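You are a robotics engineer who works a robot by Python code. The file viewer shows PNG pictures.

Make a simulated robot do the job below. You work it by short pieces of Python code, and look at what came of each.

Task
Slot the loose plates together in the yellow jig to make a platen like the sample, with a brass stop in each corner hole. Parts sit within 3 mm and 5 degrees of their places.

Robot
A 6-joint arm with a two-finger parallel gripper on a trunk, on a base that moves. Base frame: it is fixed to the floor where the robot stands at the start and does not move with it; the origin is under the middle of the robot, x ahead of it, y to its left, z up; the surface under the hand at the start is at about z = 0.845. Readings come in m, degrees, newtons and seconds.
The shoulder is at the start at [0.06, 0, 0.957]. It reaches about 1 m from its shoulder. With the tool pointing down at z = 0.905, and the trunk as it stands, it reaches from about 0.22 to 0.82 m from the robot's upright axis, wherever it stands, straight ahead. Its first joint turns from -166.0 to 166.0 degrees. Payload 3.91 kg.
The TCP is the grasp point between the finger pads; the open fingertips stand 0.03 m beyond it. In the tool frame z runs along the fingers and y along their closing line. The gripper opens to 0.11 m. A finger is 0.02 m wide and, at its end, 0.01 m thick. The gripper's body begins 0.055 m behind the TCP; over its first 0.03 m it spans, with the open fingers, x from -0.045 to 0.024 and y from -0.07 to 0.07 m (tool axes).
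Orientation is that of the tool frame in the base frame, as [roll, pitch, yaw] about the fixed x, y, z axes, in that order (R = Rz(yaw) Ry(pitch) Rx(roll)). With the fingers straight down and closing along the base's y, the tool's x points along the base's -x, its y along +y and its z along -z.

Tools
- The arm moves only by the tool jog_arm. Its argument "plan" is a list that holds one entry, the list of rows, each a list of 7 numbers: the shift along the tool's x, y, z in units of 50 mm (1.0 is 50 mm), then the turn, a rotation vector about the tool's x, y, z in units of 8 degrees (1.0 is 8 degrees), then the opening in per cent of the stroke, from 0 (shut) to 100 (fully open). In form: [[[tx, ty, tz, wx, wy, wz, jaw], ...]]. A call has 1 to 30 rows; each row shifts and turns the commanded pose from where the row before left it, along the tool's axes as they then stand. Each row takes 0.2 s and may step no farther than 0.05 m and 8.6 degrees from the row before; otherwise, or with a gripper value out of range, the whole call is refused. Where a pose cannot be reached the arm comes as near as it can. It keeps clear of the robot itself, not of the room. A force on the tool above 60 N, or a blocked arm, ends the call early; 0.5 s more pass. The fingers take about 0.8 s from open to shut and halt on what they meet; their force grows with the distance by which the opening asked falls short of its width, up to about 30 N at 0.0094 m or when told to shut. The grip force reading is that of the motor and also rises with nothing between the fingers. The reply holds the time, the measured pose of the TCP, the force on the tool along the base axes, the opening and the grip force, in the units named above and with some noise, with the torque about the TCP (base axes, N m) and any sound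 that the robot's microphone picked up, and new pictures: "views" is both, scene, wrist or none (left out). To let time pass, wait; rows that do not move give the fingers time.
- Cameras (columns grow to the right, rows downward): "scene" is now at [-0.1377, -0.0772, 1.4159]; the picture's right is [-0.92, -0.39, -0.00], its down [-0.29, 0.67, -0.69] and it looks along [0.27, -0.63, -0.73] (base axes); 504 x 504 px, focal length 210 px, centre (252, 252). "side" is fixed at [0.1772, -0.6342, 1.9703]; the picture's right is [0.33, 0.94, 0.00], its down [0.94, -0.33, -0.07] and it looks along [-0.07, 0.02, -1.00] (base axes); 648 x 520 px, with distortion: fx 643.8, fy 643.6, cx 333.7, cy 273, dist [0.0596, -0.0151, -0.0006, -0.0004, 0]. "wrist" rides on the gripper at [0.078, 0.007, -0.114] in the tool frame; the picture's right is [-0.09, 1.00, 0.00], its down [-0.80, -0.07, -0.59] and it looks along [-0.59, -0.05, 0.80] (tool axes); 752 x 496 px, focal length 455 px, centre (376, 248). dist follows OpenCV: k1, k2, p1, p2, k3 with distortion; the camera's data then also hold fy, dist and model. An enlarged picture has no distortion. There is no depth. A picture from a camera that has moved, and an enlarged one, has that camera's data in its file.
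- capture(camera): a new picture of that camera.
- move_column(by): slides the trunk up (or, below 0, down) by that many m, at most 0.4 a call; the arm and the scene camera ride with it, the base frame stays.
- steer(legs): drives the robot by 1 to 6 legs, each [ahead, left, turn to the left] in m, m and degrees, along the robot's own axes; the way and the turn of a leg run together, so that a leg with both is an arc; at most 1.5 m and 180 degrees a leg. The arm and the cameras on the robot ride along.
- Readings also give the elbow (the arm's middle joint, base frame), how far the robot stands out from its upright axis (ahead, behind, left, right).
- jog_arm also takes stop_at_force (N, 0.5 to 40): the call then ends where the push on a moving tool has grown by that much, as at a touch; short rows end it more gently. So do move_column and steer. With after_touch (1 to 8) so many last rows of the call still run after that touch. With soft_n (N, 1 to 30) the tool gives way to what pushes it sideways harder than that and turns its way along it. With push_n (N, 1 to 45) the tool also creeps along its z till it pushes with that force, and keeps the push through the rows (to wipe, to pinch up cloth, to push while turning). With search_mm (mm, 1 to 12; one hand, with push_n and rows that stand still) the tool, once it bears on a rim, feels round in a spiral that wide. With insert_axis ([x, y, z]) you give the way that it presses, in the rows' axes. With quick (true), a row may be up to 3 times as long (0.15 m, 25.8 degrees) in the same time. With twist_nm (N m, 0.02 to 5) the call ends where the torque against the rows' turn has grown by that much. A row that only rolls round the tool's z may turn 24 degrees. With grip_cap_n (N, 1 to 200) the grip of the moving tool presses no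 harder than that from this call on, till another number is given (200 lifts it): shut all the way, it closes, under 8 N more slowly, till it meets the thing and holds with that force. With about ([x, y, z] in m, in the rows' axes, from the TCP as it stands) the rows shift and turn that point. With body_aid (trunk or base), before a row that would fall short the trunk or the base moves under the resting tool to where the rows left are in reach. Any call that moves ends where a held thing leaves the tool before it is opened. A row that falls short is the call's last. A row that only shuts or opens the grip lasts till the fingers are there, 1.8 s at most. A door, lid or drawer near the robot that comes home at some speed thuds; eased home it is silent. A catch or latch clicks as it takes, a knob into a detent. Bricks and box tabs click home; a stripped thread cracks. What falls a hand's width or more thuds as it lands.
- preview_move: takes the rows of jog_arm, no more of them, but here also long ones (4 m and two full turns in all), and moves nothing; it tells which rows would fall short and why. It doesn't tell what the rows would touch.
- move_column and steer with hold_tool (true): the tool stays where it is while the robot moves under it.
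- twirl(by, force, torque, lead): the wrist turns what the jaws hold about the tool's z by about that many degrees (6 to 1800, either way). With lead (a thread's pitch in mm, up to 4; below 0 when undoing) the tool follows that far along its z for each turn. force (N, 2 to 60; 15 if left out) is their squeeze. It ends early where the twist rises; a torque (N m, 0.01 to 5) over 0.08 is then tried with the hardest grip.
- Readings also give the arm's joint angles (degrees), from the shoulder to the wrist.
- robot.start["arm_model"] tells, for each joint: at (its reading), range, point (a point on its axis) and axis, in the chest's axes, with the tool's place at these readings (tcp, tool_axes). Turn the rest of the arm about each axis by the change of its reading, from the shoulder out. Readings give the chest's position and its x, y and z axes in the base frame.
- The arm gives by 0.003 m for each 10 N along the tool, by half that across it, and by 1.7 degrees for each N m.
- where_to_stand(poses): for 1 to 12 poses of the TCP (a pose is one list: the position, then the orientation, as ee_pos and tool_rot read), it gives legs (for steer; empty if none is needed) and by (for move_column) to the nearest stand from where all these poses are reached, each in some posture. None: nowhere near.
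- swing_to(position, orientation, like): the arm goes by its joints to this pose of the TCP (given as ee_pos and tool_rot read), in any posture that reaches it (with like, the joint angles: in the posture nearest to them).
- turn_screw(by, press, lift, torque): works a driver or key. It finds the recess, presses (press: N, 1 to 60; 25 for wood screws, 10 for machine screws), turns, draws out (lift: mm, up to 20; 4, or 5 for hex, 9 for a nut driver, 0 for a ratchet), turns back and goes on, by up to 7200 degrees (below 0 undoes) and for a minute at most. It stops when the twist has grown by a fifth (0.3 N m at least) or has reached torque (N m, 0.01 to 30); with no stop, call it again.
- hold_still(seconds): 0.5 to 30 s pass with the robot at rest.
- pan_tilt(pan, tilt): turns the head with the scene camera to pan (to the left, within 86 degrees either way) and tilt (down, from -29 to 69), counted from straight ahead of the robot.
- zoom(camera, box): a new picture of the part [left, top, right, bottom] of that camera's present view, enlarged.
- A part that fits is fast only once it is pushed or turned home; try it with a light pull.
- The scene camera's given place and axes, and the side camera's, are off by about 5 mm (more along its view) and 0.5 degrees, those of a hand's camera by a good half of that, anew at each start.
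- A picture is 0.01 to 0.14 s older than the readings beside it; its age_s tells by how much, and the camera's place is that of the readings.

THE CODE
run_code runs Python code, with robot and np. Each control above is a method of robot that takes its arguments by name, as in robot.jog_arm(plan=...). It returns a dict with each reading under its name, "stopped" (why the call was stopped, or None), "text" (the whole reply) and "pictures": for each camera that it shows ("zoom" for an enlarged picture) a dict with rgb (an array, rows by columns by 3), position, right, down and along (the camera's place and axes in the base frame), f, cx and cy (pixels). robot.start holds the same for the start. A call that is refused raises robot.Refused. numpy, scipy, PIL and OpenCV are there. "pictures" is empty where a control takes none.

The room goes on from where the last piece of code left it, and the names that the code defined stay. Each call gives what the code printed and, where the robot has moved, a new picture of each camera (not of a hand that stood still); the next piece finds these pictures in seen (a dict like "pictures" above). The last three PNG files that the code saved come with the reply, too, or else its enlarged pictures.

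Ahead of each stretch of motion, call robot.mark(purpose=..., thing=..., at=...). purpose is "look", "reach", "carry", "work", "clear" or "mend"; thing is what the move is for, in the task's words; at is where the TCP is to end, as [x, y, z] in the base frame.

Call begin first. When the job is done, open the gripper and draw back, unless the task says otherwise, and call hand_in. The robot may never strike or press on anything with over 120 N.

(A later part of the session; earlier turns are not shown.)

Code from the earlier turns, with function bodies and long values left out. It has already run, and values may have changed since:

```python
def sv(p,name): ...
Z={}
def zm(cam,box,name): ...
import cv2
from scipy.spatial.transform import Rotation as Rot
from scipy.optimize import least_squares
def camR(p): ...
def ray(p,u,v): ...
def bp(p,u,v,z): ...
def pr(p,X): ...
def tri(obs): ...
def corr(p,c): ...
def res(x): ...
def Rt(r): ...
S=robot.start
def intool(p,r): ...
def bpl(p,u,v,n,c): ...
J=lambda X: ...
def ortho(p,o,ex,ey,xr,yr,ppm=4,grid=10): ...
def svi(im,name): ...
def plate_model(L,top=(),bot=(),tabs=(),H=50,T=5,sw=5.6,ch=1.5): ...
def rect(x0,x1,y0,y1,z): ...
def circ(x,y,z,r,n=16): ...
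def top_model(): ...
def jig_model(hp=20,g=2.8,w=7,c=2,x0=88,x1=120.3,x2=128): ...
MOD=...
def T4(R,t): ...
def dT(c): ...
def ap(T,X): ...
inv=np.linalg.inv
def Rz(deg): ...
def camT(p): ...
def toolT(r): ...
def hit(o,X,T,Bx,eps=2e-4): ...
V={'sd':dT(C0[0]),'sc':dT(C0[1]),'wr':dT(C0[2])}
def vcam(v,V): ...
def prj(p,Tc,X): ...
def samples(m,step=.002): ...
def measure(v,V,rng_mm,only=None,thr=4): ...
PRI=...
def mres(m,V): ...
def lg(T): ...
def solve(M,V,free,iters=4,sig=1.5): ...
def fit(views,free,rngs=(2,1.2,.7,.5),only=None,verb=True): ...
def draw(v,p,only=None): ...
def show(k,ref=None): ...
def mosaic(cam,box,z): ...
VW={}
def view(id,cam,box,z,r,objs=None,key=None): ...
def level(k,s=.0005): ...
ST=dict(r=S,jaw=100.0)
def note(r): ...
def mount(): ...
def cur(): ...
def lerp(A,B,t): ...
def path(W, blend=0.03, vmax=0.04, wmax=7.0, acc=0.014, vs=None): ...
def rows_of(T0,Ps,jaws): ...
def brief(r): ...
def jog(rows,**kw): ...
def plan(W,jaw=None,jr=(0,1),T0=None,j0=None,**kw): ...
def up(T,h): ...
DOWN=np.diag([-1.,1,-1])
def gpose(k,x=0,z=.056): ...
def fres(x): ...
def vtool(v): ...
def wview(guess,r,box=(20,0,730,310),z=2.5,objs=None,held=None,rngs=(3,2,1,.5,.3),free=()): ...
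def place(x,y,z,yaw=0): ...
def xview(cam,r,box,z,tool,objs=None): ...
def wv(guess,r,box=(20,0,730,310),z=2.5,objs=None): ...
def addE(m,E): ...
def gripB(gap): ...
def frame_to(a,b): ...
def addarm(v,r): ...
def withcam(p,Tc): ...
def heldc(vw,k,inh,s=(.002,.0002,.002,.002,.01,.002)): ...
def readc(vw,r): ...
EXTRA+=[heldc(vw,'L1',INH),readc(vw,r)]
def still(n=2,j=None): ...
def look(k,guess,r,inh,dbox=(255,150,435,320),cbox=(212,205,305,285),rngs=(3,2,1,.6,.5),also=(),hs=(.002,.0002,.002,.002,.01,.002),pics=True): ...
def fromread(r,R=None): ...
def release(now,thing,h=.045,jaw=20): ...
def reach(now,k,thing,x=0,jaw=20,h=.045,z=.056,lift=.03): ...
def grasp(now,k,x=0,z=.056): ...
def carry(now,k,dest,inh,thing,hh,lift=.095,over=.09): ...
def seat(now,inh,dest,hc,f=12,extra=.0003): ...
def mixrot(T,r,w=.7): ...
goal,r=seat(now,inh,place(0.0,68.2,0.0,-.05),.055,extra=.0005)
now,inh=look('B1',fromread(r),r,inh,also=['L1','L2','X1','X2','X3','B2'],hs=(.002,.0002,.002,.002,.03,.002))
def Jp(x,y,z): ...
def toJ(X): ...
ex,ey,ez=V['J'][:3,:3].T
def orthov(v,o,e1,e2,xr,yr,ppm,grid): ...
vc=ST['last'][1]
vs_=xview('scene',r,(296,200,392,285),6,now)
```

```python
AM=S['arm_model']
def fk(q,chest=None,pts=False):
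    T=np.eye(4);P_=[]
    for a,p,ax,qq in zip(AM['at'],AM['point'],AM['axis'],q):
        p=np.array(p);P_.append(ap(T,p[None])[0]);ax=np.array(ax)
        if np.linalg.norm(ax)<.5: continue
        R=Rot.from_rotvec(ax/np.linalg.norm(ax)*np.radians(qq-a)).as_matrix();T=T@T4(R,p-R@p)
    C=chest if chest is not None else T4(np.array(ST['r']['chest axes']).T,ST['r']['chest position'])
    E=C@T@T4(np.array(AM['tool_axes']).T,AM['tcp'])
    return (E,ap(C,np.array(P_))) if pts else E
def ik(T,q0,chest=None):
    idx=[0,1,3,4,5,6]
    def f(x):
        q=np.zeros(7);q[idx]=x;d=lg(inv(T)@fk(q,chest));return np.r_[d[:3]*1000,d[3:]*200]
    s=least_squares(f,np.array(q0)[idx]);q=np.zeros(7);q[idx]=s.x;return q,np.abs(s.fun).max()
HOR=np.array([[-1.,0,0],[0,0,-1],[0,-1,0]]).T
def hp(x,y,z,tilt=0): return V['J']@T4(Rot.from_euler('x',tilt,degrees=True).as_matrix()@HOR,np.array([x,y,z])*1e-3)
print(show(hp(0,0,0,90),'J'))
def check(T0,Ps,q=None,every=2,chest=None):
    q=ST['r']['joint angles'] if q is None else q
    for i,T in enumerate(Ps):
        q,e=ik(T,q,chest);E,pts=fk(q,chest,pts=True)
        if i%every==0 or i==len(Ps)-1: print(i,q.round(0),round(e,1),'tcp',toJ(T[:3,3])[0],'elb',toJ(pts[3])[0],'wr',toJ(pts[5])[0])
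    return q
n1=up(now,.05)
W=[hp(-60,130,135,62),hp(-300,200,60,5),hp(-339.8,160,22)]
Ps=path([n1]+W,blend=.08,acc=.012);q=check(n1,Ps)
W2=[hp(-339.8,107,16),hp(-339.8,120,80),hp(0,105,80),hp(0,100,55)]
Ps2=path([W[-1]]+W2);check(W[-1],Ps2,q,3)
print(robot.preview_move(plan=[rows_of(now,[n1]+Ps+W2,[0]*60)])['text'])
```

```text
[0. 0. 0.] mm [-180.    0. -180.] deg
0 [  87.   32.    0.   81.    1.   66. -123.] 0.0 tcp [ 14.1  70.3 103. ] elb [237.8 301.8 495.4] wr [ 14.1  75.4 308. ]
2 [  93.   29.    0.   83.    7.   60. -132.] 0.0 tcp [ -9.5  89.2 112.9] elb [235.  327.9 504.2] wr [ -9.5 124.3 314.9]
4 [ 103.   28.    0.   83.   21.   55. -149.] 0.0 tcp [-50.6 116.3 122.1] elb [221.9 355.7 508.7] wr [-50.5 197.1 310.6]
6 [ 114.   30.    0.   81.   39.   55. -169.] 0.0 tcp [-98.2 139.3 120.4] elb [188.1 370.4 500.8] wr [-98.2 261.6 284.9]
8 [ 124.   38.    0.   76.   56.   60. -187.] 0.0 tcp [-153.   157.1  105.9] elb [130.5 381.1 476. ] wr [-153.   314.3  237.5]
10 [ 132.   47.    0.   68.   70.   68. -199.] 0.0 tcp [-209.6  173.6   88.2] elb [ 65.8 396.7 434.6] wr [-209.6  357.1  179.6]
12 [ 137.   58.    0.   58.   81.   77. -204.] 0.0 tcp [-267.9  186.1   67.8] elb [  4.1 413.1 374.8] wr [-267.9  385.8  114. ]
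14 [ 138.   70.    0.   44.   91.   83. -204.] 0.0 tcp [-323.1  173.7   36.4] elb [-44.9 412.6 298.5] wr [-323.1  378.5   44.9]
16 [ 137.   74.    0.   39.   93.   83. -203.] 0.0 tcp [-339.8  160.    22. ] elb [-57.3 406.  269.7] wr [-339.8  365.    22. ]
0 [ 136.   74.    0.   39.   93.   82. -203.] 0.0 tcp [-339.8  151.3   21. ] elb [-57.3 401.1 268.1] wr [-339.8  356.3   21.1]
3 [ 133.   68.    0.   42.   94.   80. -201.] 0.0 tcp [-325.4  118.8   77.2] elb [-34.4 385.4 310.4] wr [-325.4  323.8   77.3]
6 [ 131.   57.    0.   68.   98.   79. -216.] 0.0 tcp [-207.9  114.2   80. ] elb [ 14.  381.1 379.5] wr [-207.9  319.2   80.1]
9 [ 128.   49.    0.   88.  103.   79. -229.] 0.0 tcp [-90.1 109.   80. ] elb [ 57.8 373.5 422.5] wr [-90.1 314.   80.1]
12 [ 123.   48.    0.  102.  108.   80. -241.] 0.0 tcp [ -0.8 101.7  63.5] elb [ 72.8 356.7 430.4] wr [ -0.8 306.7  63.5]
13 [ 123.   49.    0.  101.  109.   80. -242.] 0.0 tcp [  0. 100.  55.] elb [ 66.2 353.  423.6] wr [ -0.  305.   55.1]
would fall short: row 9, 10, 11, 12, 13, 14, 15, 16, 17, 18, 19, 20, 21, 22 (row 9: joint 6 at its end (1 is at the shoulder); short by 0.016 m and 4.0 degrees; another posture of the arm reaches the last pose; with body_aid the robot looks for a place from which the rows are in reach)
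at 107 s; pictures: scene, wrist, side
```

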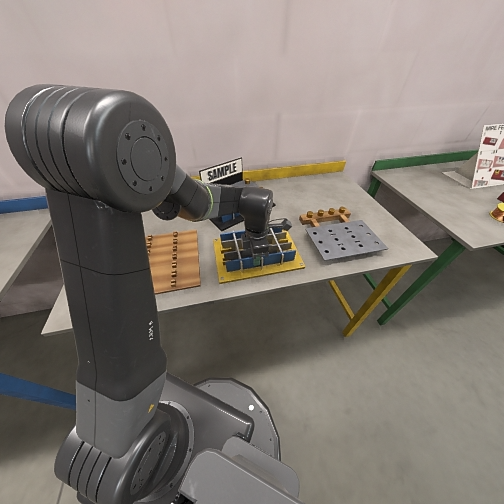

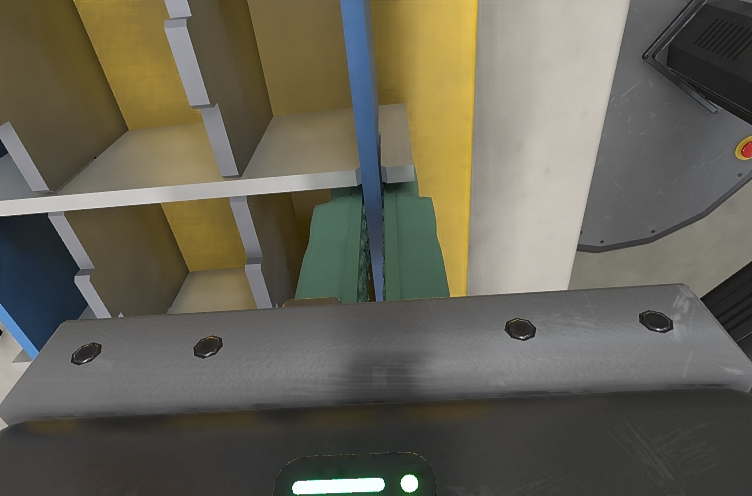

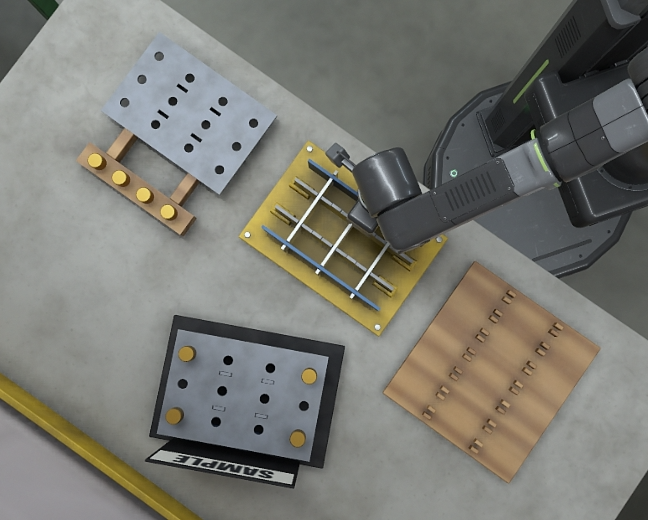

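```python
HOR=np.array([[1.,0,0],[0,0,1],[0,-1,0]]).T
def timed(D,vmax=.04,wmax=7.5,acc=.012):
    ds=np.array([max(np.linalg.norm(B[:3,3]-A[:3,3]),np.degrees(np.linalg.norm(lg(inv(A)@B)[3:]))/wmax*vmax,1e-7) for A,B in zip(D[:-1],D[1:])])
    v=np.full(len(D),vmax);v[0]=v[-1]=.002
    for i in range(1,len(v)): v[i]=min(v[i],np.sqrt(v[i-1]**2+2*acc*ds[i-1]))
    for i in range(len(v)-2,-1,-1): v[i]=min(v[i],np.sqrt(v[i+1]**2+2*acc*ds[i]))
    t=np.r_[0,np.cumsum(ds/((v[1:]+v[:-1])/2))];N=max(1,int(np.ceil(t[-1])));out=[]
    for tt in np.linspace(0,t[-1],N+1)[1:]:
        f=np.interp(tt,t,np.arange(len(t)));i=min(int(f),len(D)-2);out.append(lerp(D[i],D[i+1],f-i))
    return out
def bez(Pts,t):
    Pts=[np.array(p) for p in Pts]
    while len(Pts)>1: Pts=[a*(1-t)+b*t for a,b in zip(Pts[:-1],Pts[1:])]
    return Pts[0]
pre=hp(-339.8,162,22)
qa,_=ik(n1,ST['r']['joint angles']);qb,e=ik(pre,[137,74,0,39,93,83,-23]);print(qa,qb,e)
ctrl=[n1[:3,3],Jp(-20,110,160),Jp(-330,215,70),pre[:3,3]]
D=[T4(fk(qa*(1-t)+qb*t)[:3,:3],bez(ctrl,t)) for t in np.linspace(0,1,120)];D[0]=n1;D[-1]=pre
for T in D: T[:3,:3]=Rot.from_matrix(T[:3,:3]).as_matrix()
Ps=timed(D,wmax=8);q=check(n1,Ps)
W2=[hp(-339.8,107,16),hp(-339.8,120,80),hp(0,105,80),hp(0,100,55)]
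check(pre,path([pre]+W2),q,4)
print(robot.preview_move(plan=[rows_of(now,[n1]+Ps[1::2]+[pre]+W2,[0]*60)])['text'])
```

```text
[  86.4729   32.716     0.       80.32      0.0262   66.8176 -121.9556] [137.0034  74.178    0.      39.038   92.9542  83.1885 -23.4637] 1.6653345369377348e-13
0 [  87.   33.    0.   80.    1.   67. -121.] 0.0 tcp [ 16.8  68.4 102.8] elb [237.1 298.4 493.8] wr [ 14.6  69.7 307.8]
2 [  90.   33.    0.   78.    5.   70. -117.] 0.0 tcp [  8.9  75.1 109.9] elb [229.3 303.9 493.9] wr [ -6.9  82.9 314.2]
4 [  95.   33.    0.   75.   12.   74. -110.] 0.0 tcp [-10.2  87.1 117.3] elb [212.2 310.9 491.4] wr [-45.8 108.2 318.1]
6 [ 101.   35.    0.   71.   19.   78. -103.] 0.0 tcp [-36.8 100.4 120.5] elb [189.  316.9 485.2] wr [-89.5 138.6 314.8]
8 [107.  38.   0.  67.  25.  81. -95.] 0.0 tcp [-69.2 114.6 119.6] elb [160.1 323.  474.8] wr [-135.7  172.6  304.6]
10 [113.  42.   0.  63.  32.  84. -88.] 0.0 tcp [-106.1  128.8  115.2] elb [126.7 330.7 459.5] wr [-182.3  209.   287.8]
12 [119.  46.   0.  58.  39.  87. -79.] 0.0 tcp [-146.   142.6  107.7] elb [ 90.8 340.9 439.1] wr [-227.2  246.2  264.9]
14 [124.  51.   0.  52.  46.  90. -69.] 0.0 tcp [-187.3  155.1   97.5] elb [ 54.8 353.6 413.7] wr [-268.3  282.4  236.3]
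16 [129.  56.   0.  47.  54.  91. -59.] 0.0 tcp [-228.1  165.6   85.1] elb [ 21.5 368.1 384.3] wr [-303.8  315.6  202.6]
18 [132.  62.   0.  42.  62.  91. -48.] 0.0 tcp [-266.4  173.1   71. ] elb [ -7.2 382.9 352.8] wr [-331.3  343.6  164.4]
20 [135.  67.   0.  38.  70.  90. -38.] 0.0 tcp [-299.6  176.5   55.8] elb [-29.9 395.9 321.8] wr [-348.9  364.   122.7]
22 [136.  71.   0.  37.  80.  87. -30.] 0.0 tcp [-324.9  174.5   40.3] elb [-45.9 405.  294.5] wr [-354.1  373.8   78.3]
24 [137.  73.   0.  38.  89.  84. -25.] 0.0 tcp [-337.8  166.8   26.9] elb [-55.  407.7 275.7] wr [-346.3  371.3   37.8]
26 [137.  74.   0.  39.  93.  83. -23.] 0.0 tcp [-339.8  162.    22. ] elb [-57.4 407.1 269.9] wr [-339.8  367.    22. ]
0 [136.  74.   0.  39.  93.  83. -23.] 0.0 tcp [-339.8  153.3   21. ] elb [-57.4 402.1 268.3] wr [-339.8  358.3   21.1]
4 [133.  64.   0.  51.  95.  79. -26.] 0.0 tcp [-287.8  117.7   80. ] elb [-18.1 384.5 337.4] wr [-287.7  322.7   80. ]
8 [129.  52.   0.  82. 101.  79. -44.] 0.0 tcp [-130.1  110.7   80. ] elb [ 43.5 376.6 410. ] wr [-130.1  315.7   80. ]
12 [123.  48.   0. 102. 108.  80. -61.] 0.0 tcp [ -0.8 101.7  63.5] elb [ 72.9 356.8 430.4] wr [ -0.8 306.7  63.6]
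13 [123.  49.   0. 101. 109.  80. -62.] 0.0 tcp [  0. 100.  55.] elb [ 66.1 352.9 423.5] wr [  0. 305.  55.]
every row is in reach
at 107 s; pictures: scene, wrist, side
```

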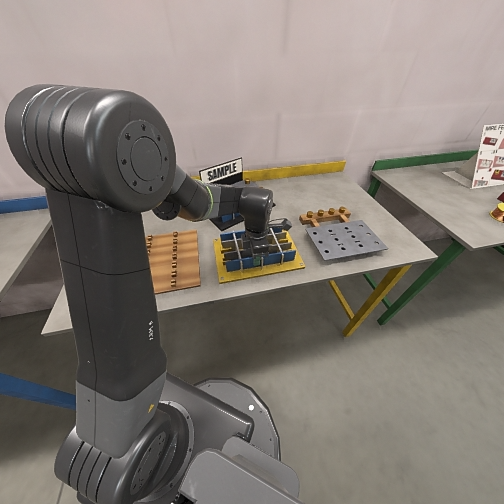

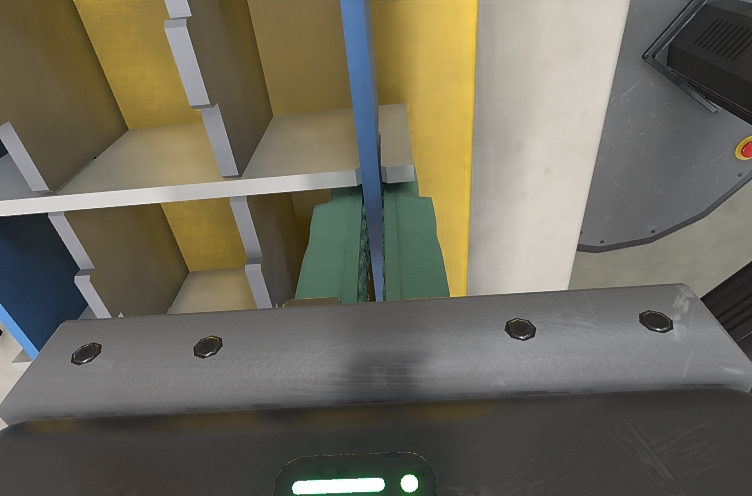

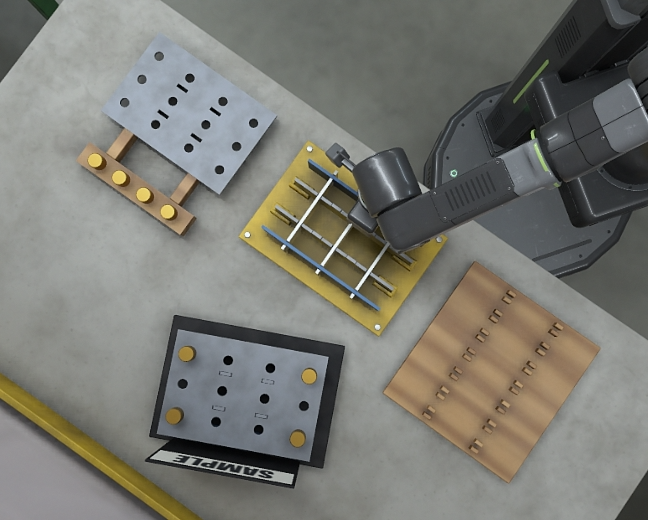

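```python
addE(MOD['T'],rect(-125,125,-85,85,0)+[((sx*125,sy*85,0),(sx*125,sy*85,5)) for sx in(-1,1) for sy in(-1,1)])
now,r=release(now,'near blue side plate',jaw=12.5,h=.05)
robot.mark(purpose='reach',thing='top plate',at=hp(-339.8,107,15.6)[:3,3].tolist())
n1=mixrot(now,r);D[0]=n1
Ps=timed([n1]+D[2:],wmax=8)
r=jog(rows_of(n1,Ps,[12.5]*40)+still(2))
print(show(fromread(r),'J'))
vw=wv(fromread(r),r);n0=len(EXTRA);EXTRA.append(readc(vw,r));fit([vw],[vw['id']],rngs=(3,2,1,.5,.3));del EXTRA[n0:]
now=vw['tool']=vtool(vw);print(show(now,'J'))
svi(draw(vw,vw['full']),'o1');zm('side',[150,0,330,144],'sd_g');zm('wrist',[230,0,640,270],'wr_g')
```

```text
{'stopped': None, 'time': 108.8, 'ee_pos': [0.0264, -0.5055, 0.9528], 'tool_rot': [-179.8, 0.0, -144.4], 'force': [0.1, -0.3, 0.2], 'ft_torque': [0.01, 0.01, -0.01], 'finger_gap': 0.0136, 'grip_force': 0.0, 'joint angles': [86.4, 32.6, 0.0, 80.6, 0.1, 66.5, -122.0]}
{'stopped': None, 'time': 114.9, 'ee_pos': [-0.3196, -0.6398, 0.8712], 'tool_rot': [90.0, -0.1, 35.6], 'force': [-0.4, 0.3, -0.7], 'mean force': [-0.27, -0.3, -0.03], 'ft_torque': [0.0, 0.03, -0.02], 'finger_gap': 0.0136, 'grip_force': 0.1, 'joint angles': [136.8, 74.2, 0.0, 39.3, 93.1, 83.1, -23.8]}
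[-341.29  161.41   19.07] mm [90.   -0.1   0.02] deg
w52 470 med|r| 0.18 inl 0.94
[-341.27  160.93   19.22] mm [90.08 -0.13  0.02] deg
sd_g (520, 648, 3) {'position': array([ 0.1772, -0.6342,  1.9703]), 'right': array([0.3273, 0.9449, 0.    ]), 'down': array([ 0.9423, -0.3263, -0.0747]), 'along': array([-0.0706,  0.0244, -0.9972]), 'f': 2334.4, 'cx': 661.0, 'cy': 981.7, 'age_s': 0.056}
wr_g (496, 752, 3) {'position': array([-0.3226, -0.5012,  0.8777]), 'right': array([-0.0724, -0.051 ,  0.9961]), 'down': array([-0.9973,  0.0159, -0.0716]), 'along': array([-0.0121, -0.9986, -0.052 ]), 'f': 835.0, 'cx': 267.8, 'cy': 454.9, 'age_s': 0.033}
at 115 s; pictures: scene, wrist, side, o1.png, sd_g.png, wr_g.png
```

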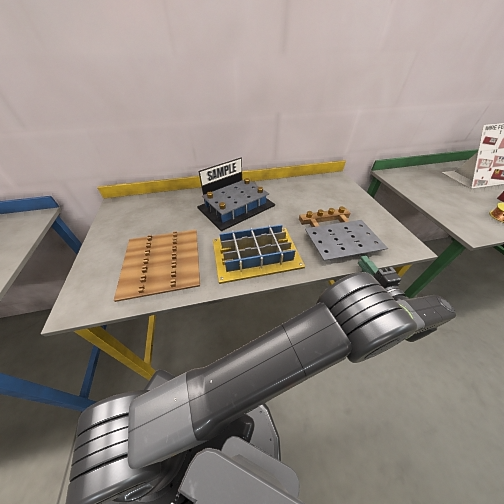

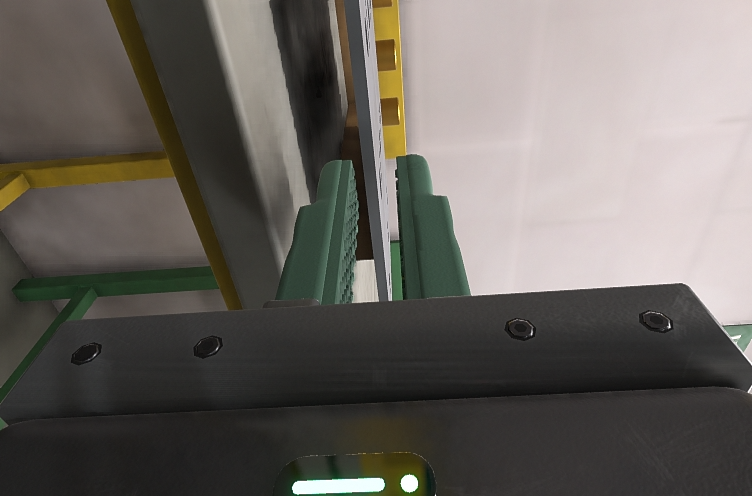

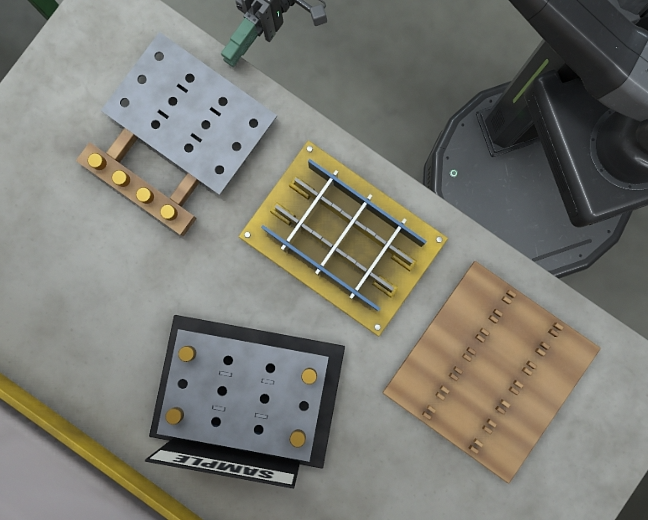

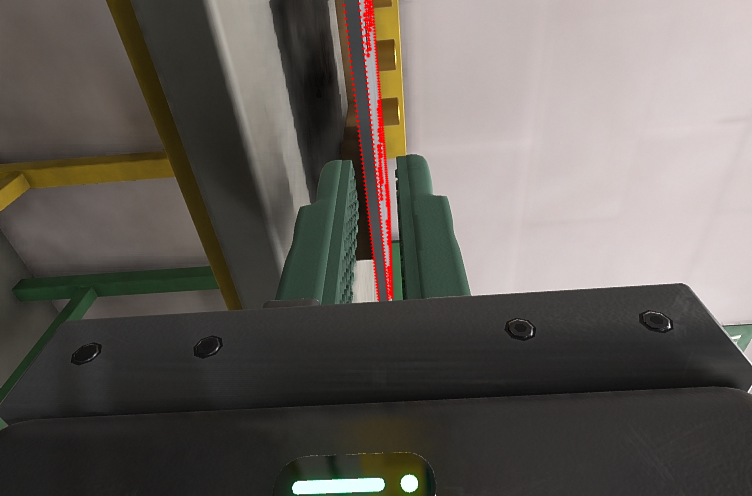

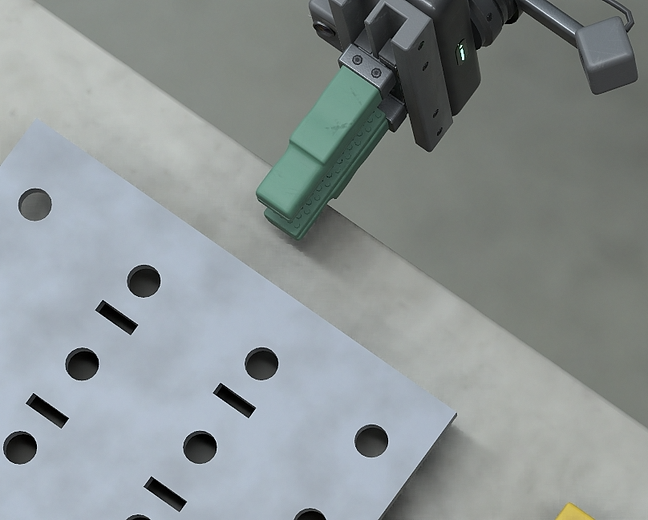

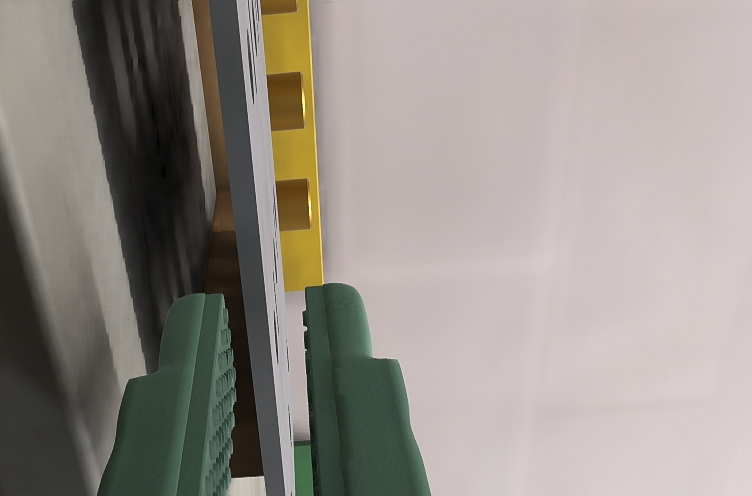

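```python
pw=withcam(Z['wr_g'],vcam(vw,V))
for xx in(-400,-420): print('batten end',toJ(bpl(pw,245,477,ex,Jp(xx,0,0)@ex)))
vd=xview('side',r,(255,150,435,320),5,now);vc=xview('scene',r,(212,205,305,285),5.4,now)
fit([vd,vc],[vc['id'],'L1','L2','X1','X2','X3','B1','B2'],rngs=(3,2,1,.6,.5));ST['scT']=vcam(vc,V)
for k in('L1','L2','X1','X2','X3','B1','B2'): print(k,show(k,'J'))
pg=withcam(Z['sd_g'],vcam(VW['d0'],V))
print('table edge',toJ(bp(pg,33,0,Jp(0,0,-13)[2])),toJ(bp(pg,647,427,Jp(0,0,-13)[2])))
im=pg['rgb'].copy()
def drawbox(im,p,T,b,col=(255,0,0)):
    c=np.array([[x,y,z] for x in b[0:2] for y in b[2:4] for z in b[4:6]]);uv=pr(p,ap(T,c))
    for i in range(8):
        for j in(1,2,4):
            if not i&j: cv2.line(im,tuple(((uv[i]-.5)*16).astype(int).tolist()),tuple(((uv[i|j]-.5)*16).astype(int).tolist()),col,1,cv2.LINE_AA,4)
drawbox(im,pg,now,(-.01,.01,.0068,.0168,.004,.03));drawbox(im,pg,now,(-.022,.022,-.057,.057,-.075,-.055),(0,0,255))
svi(cv2.resize(im[:300,200:560],None,fx=3,fy=3,interpolation=cv2.INTER_CUBIC),'o1')
zm('wrist',[240,250,366,333],'wr_br')
```

```text
batten end [[-400.    99.5    7.6]]
batten end [[-420.    73.9    4.8]]
si53 2988 med|r| 0.15 inl 1.00
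sc54 2949 med|r| 0.13 inl 0.97
L1 [  0.37 -28.01   0.15] mm [ 0.03  0.02 -0.18] deg
L2 [ 0.38 27.95  0.32] mm [ 0.05  0.02 -0.2 ] deg
X1 [70.42 -0.41  0.12] mm [  0.04   0.07 -89.47] deg
X2 [-69.45  -0.12   0.36] mm [  0.02   0.07 -89.41] deg
X3 [ 0.51 -0.26  0.3 ] mm [  0.03   0.08 -89.45] deg
B1 [ 0.17 67.23  0.46] mm [-0.08  0.03 -0.13] deg
B2 [  1.31 -67.53   0.05] mm [ 1.05  0.03 -0.05] deg
table edge [[-517.3  159.2  -13. ]] [[-142.2  159.7  -13. ]]
wr_br (496, 752, 3) {'position': array([-0.3226, -0.5012,  0.8777]), 'right': array([-0.0724, -0.051 ,  0.9961]), 'down': array([-0.9973,  0.0159, -0.0716]), 'along': array([-0.0121, -0.9986, -0.052 ]), 'f': 2717.0, 'cx': 811.7, 'cy': -11.6, 'age_s': 0.033}
at 115 s; pictures: o1.png, wr_br.png
```

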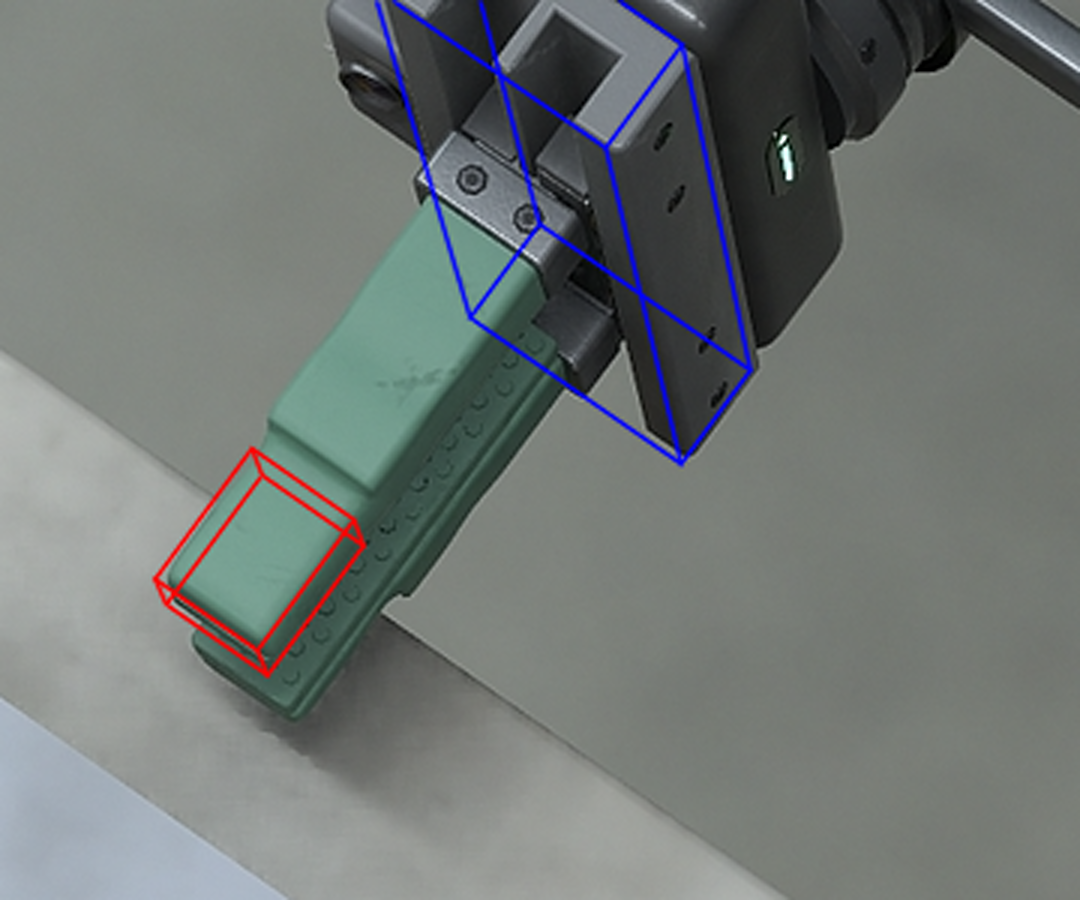

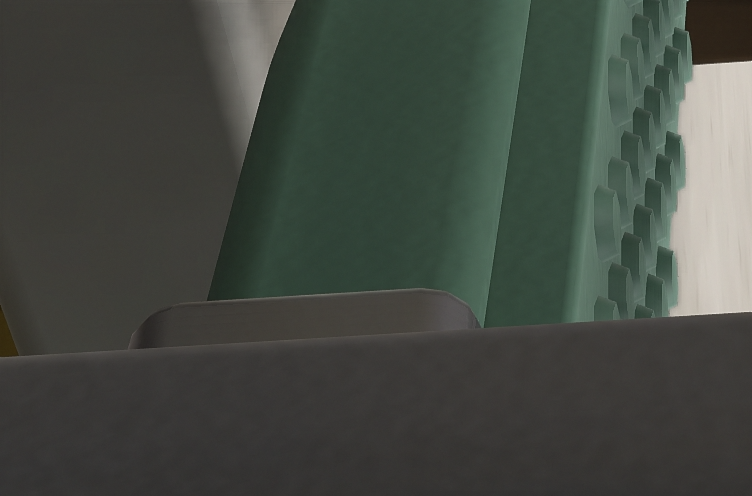

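```python
g=hp(-339.85,108.5,16.0)
r=jog(plan([hp(-339.85,142,16.1),g],T0=now,blend=.008,vmax=.005,acc=.005)+still(1),stop_at_force=6)
print(show(fromread(r),'J'))
if r['stopped'] is None:
    r=jog(still(3,0));print(show(fromread(r),'J'))
zm('side',[150,0,330,144],'sd_g')
```

```text
{'stopped': None, 'time': 117.5, 'ee_pos': [-0.2872, -0.6808, 0.8687], 'tool_rot': [90.0, -0.1, 35.6], 'force': [-0.2, -0.1, 0.6], 'ft_torque': [0.0, 0.0, -0.03], 'finger_gap': 0.0136, 'grip_force': 0.0, 'joint angles': [132.7, 75.3, 0.0, 37.2, 94.6, 79.2, -23.0]}
[-339.34  109.61   16.29] mm [90.   -0.1   0.02] deg
{'stopped': None, 'time': 118.7, 'ee_pos': [-0.2871, -0.6802, 0.8671], 'tool_rot': [90.0, -0.1, 35.6], 'force': [0.0, 1.1, 0.0], 'mean force': [0.43, 1.17, -0.13], 'ft_torque': [-0.05, 0.07, 0.01], 'finger_gap': 0.005, 'grip_force': 29.4, 'joint angles': [132.7, 75.3, 0.0, 37.4, 94.6, 79.2, -23.3]}
[-338.67  110.34   14.76] mm [90.   -0.1   0.02] deg
sd_g (520, 648, 3) {'position': array([ 0.1772, -0.6342,  1.9703]), 'right': array([0.3273, 0.9449, 0.    ]), 'down': array([ 0.9423, -0.3263, -0.0747]), 'along': array([-0.0706,  0.0244, -0.9972]), 'f': 2334.4, 'cx': 661.0, 'cy': 981.7, 'age_s': 0.066}
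at 119 s; pictures: scene, wrist, side, sd_g.png
```

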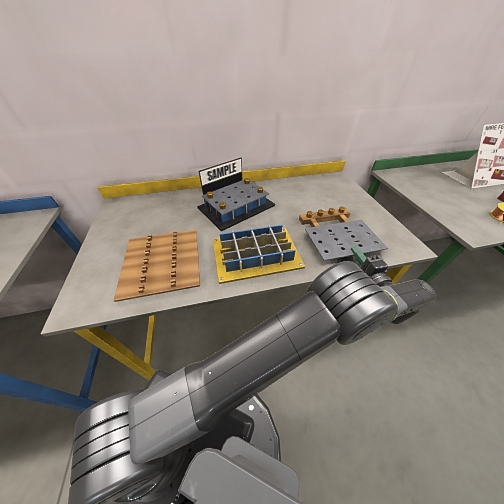

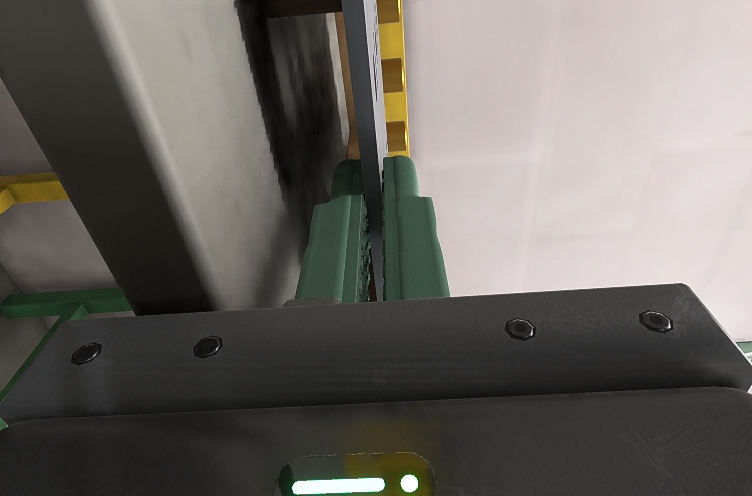

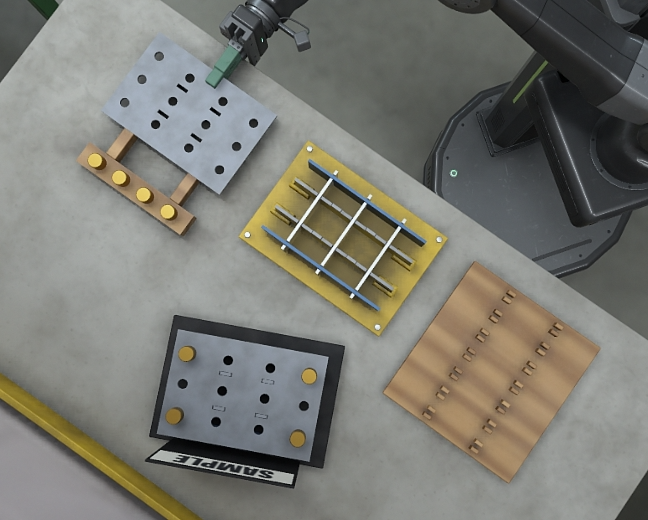

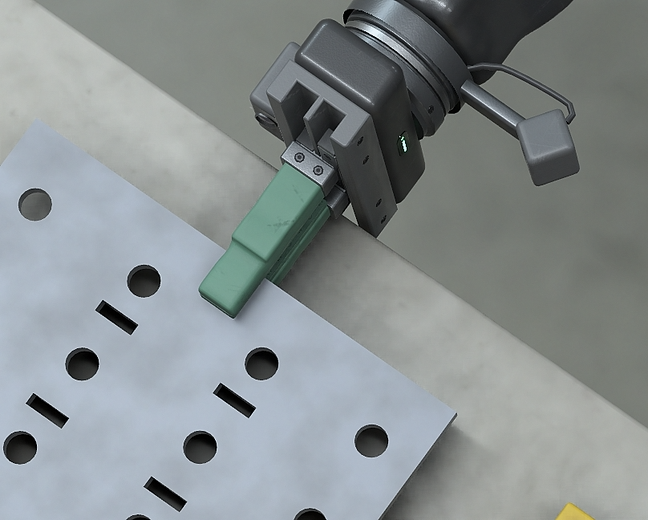

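```python
now=hp(-339.3,109.5,15.6)
robot.mark(purpose='carry',thing='top plate',at=hp(0.4,103,57.5)[:3,3].tolist())
r=jog(plan([up(now,.015)],T0=now,vmax=.004,acc=.002)+still(4))
print(show(fromread(r),'J'),np.array(r['ft_torque'])@V['J'][:3,:3])
V['To']=V['T'].copy();EXTRA[:]=[e for e in EXTRA if e[1]!=['T']]
zm('scene',[296,195,392,291],'sc_t');zm('wrist',[230,0,640,270],'wr_g')
```

```text
{'stopped': None, 'time': 121.3, 'ee_pos': [-0.2869, -0.6795, 0.8832], 'tool_rot': [90.1, 0.0, 35.5], 'force': [0.0, 0.0, -12.5], 'mean force': [0.25, -0.14, -13.08], 'ft_torque': [0.79, 0.71, -0.11], 'finger_gap': 0.0072, 'grip_force': 30.2, 'joint angles': [132.6, 73.6, 0.0, 38.2, 94.4, 79.0, -22.4]}
[-338.66  110.09   31.24] mm [90.1  -0.   -0.08] deg [ 1.0556  0.1178 -0.1099]
sc_t (504, 504, 3) {'position': array([-0.1415, -0.0803,  1.4153]), 'right': array([-0.9199, -0.3921, -0.0037]), 'down': array([-0.2832,  0.671 , -0.6852]), 'along': array([ 0.2712, -0.6293, -0.7283]), 'f': 1100.3, 'cx': -231.0, 'cy': 299.2, 'age_s': 0.048}
wr_g (496, 752, 3) {'position': array([-0.2912, -0.5419,  0.8902]), 'right': array([-0.0709, -0.0528,  0.996 ]), 'down': array([-0.9974,  0.0178, -0.07  ]), 'along': array([-0.0141, -0.9984, -0.0539]), 'f': 835.0, 'cx': 267.8, 'cy': 454.9, 'age_s': 0.05}
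at 121 s; pictures: scene, wrist, side, sc_t.png, wr_g.png
```

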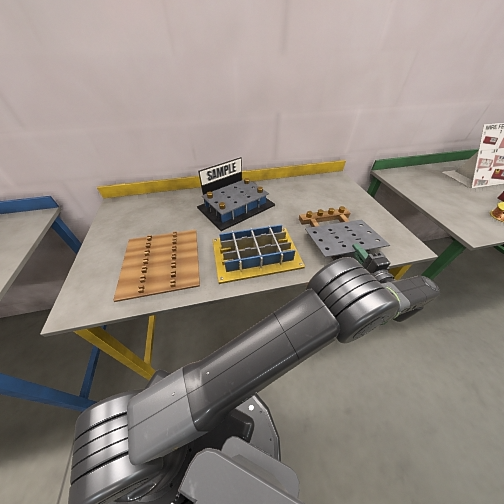

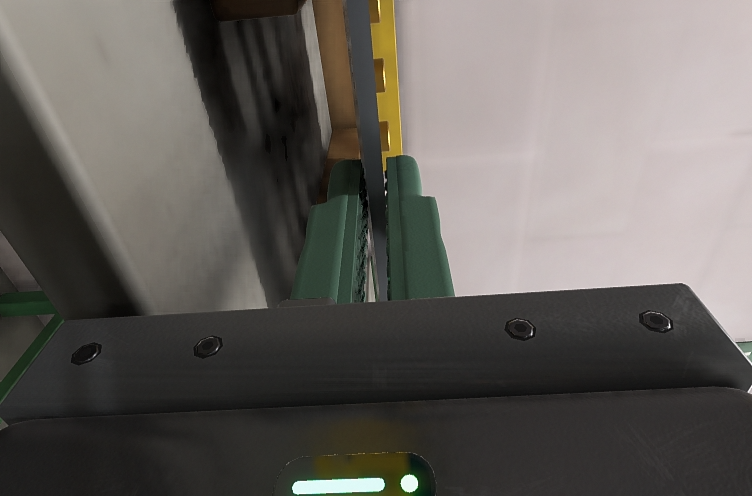

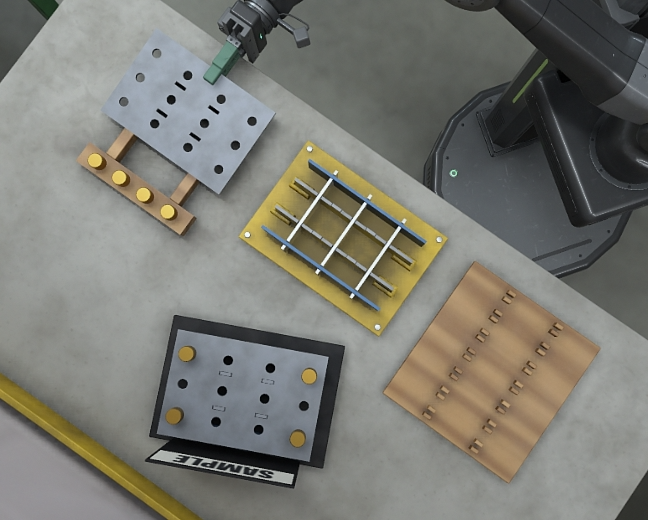

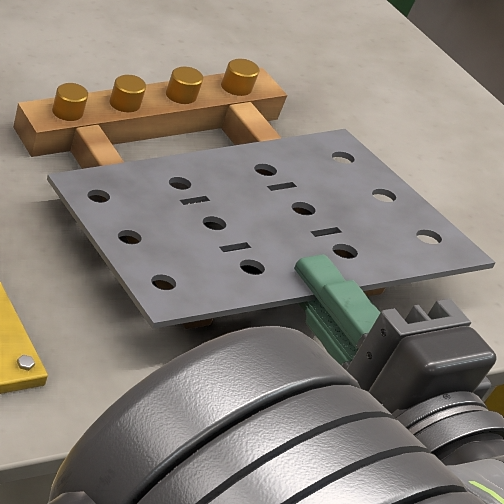

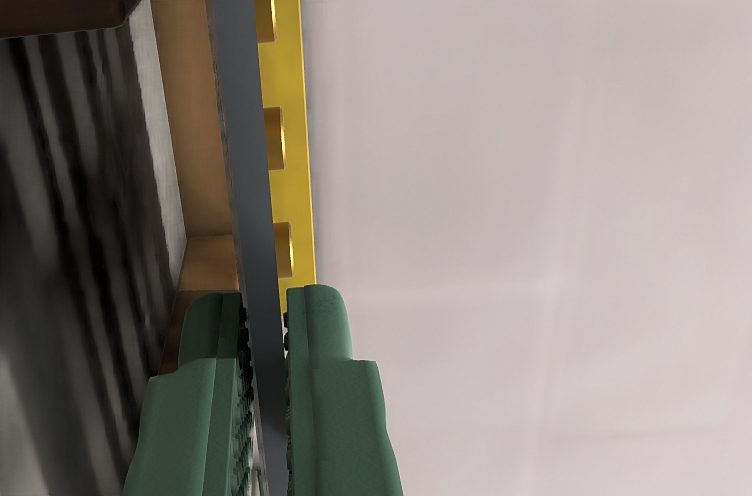

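```python
now=mixrot(hp(-339.1,109.8,30.8),r)
g=hp(-339.1,127.8,15.6)
robot.mark(purpose='work',thing='top plate',at=g[:3,3].tolist())
r=jog(plan([hp(-339.1,127,24),g],T0=now,blend=.005,vmax=.005,acc=.003)+still(3))
def lookT(guess,r,Tg,dbox,cbox,also=(),held=True,rngs=(4,3,2,1,.6,.5)):
    V['T']=Tg
    vd=xview('side',r,dbox,5,guess);vc=xview('scene',r,cbox,5,guess);vw=wv(guess,r);addarm(vc,r)
    V[vc['id']]=np.eye(4);PRI[vc['id']]=(np.eye(4),[.002]*3+[.003]*3)
    n0=len(EXTRA);EXTRA.append(readc(vw,r))
    try:
        fit([vc],[vc['id']],rngs=(4,3,2,1),only=['J','L1','L2','X1','X2','X3','B1','B2'],verb=False)
        fit([vd,vc],['T',vc['id']]+list(also),rngs=rngs)
        fit([vw],[vw['id']],rngs=(3,2,1,.5))
    finally: del EXTRA[n0:]
    vw['tool']=vtool(vw)
    print('T',show('T','J'));print('tool',show(vw['tool'],'J'),'\nmeant',show(guess,'J'));print('tool in T',show(vw['tool'],'T'))
    for a in also: print(a,show(a,'J'))
    p=robot.zoom(camera='side',box=list(dbox))['pictures']['zoom']
    svi(np.hstack([draw(vd,p)[:496],draw(vw,vw['full'])]),'o1');svi(np.hstack([draw(vc,p) for p in vc['pics'][:2]]),'o2')
    ST['scT']=vcam(vc,V);ST['last']=(vd,vc,vw)
    return vw['tool'],inv(vw['tool'])@V['T']
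now,inh=lookT(fromread(r),r,place(-339.8,38,13.1),(95,15,300,195),(215,200,395,298))
```

```text
{'stopped': None, 'time': 123.2, 'ee_pos': [-0.2961, -0.6656, 0.8686], 'tool_rot': [89.7, -0.1, 35.6], 'force': [1.4, -0.5, -13.0], 'mean force': [1.02, -0.34, -12.58], 'ft_torque': [0.7, 0.57, 0.06], 'finger_gap': 0.0049, 'grip_force': 30.3, 'joint angles': [134.1, 74.7, 0.0, 38.7, 94.4, 80.7, -23.9]}
si55 1057 med|r| 0.21 inl 0.97
sc56 3632 med|r| 0.13 inl 0.97
w57 229 med|r| 0.30 inl 0.83
T [-339.33   37.13   13.48] mm [ 0.32 -0.03  0.05] deg
tool [-338.22  126.72   16.4 ] mm [89.99 -0.14  0.02] deg 
meant [-337.79  127.39   16.28] mm [89.7  -0.1   0.02] deg
tool in T [ 1.19 89.6   2.42] mm [89.67 -0.11 -0.04] deg
at 123 s; pictures: scene, wrist, side, o1.png, o2.png
```

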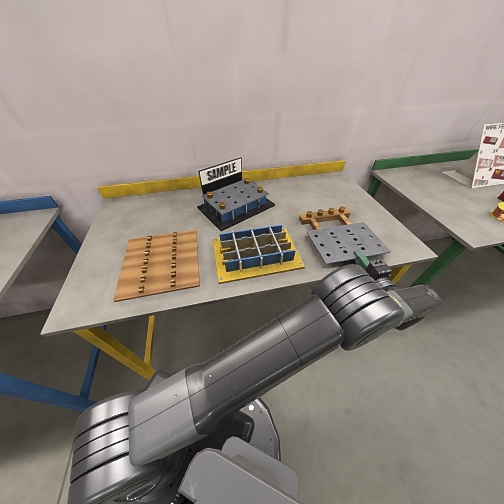

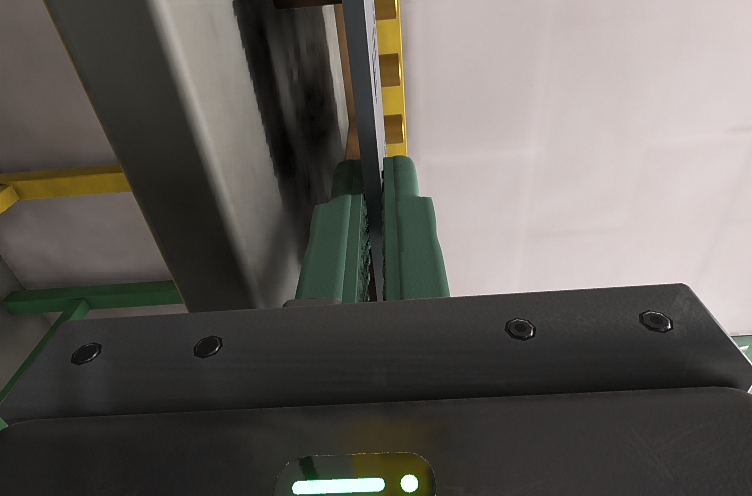

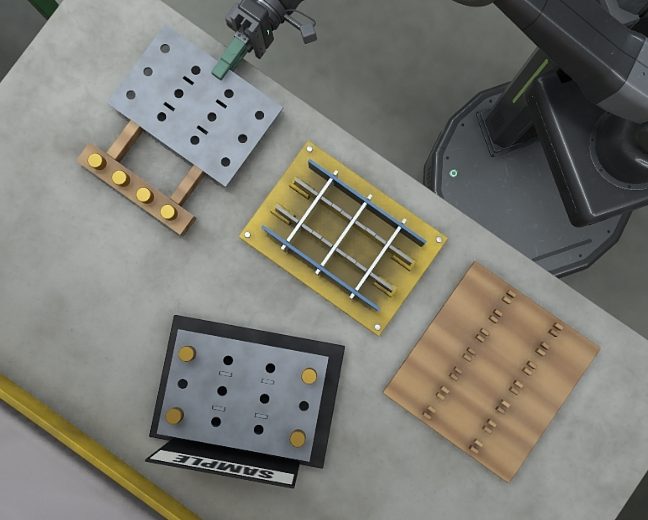

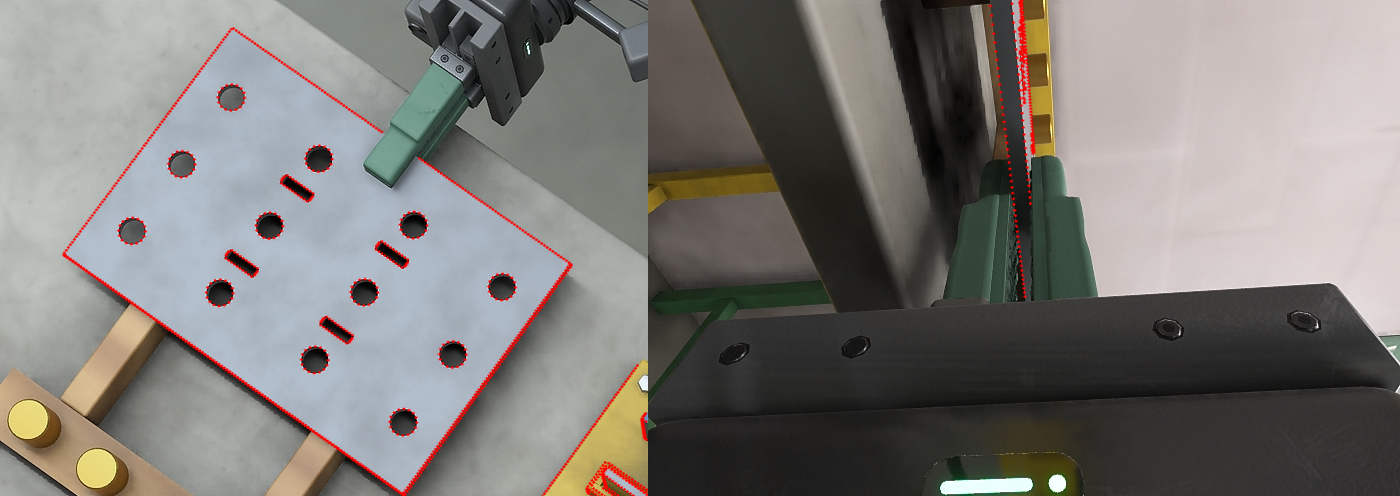

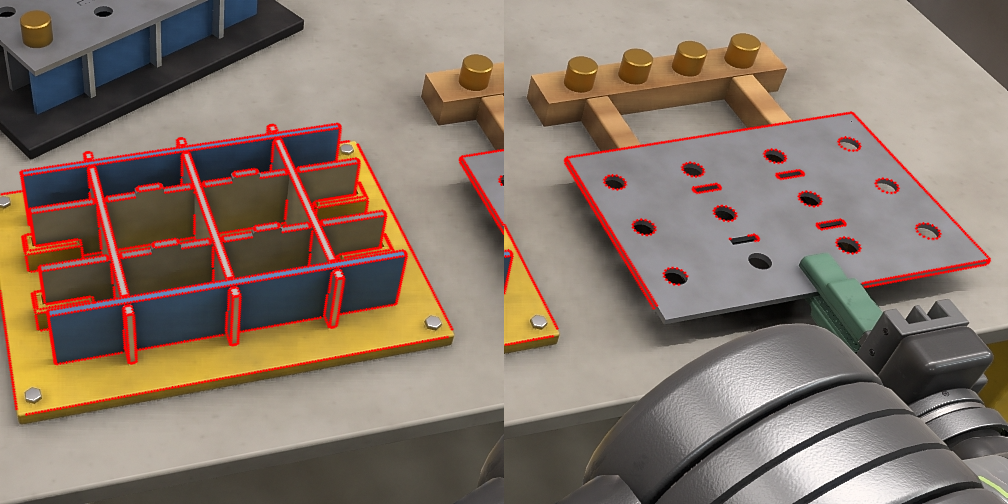

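```python
g=hp(-339.33+8.5,37.13+73.7,15.8)
robot.mark(purpose='reach',thing='top plate',at=g[:3,3].tolist())
n1=up(now,-.0006)
r=jog(rows_of(now,[n1],[0])+still(1,12.5))
r=jog(plan([g],T0=n1,vmax=.005,acc=.005)+still(1),stop_at_force=6)
print(show(fromread(r),'J'))
if r['stopped'] is None:
    r=jog(still(3,0));print(show(fromread(r),'J'))
Tg=V['T'].copy()
now,inh=lookT(fromread(r),r,place(-339.3,37.1,13.1),(95,15,300,195),(215,200,395,298))
```

```text
{'stopped': None, 'time': 124.9, 'ee_pos': [-0.2967, -0.6656, 0.868], 'tool_rot': [89.7, -0.2, 35.6], 'force': [-0.4, -1.3, -0.3], 'ft_torque': [-0.03, -0.02, -0.03], 'finger_gap': 0.0141, 'grip_force': 0.1, 'joint angles': [134.1, 75.0, 0.0, 38.4, 94.4, 80.7, -23.8]}
{'stopped': None, 'time': 126.3, 'ee_pos': [-0.2809, -0.6737, 0.867], 'tool_rot': [89.7, -0.2, 35.6], 'force': [0.0, -1.1, -0.4], 'ft_torque': [0.0, 0.03, 0.03], 'finger_gap': 0.0141, 'grip_force': 0.2, 'joint angles': [132.7, 74.5, 0.0, 39.5, 95.0, 79.5, -24.5]}
[-329.83  110.97   15.2 ] mm [89.7  -0.2   0.02] deg
{'stopped': None, 'time': 127.5, 'ee_pos': [-0.2813, -0.6734, 0.8672], 'tool_rot': [89.9, 0.0, 35.7], 'force': [0.1, -0.3, 1.4], 'mean force': [0.27, 0.18, 0.26], 'ft_torque': [0.14, -0.06, 0.05], 'finger_gap': 0.005, 'grip_force': 30.3, 'joint angles': [132.7, 74.4, 0.0, 39.5, 94.8, 79.4, -24.6]}
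[-329.98  111.45   15.39] mm [89.9  -0.    0.12] deg
si58 1055 med|r| 0.21 inl 0.97
sc59 3594 med|r| 0.13 inl 0.97
w60 208 med|r| 0.16 inl 0.89
T [-339.42   37.21   13.22] mm [ 0.13 -0.03  0.11] deg
tool [-330.74  110.69   15.87] mm [90.22 -0.02  0.1 ] deg 
meant [-329.98  111.45   15.39] mm [89.9  -0.    0.12] deg
tool in T [ 8.83 73.47  2.48] mm [90.09  0.01 -0.02] deg
at 128 s; pictures: scene, wrist, side, o1.png, o2.png
```

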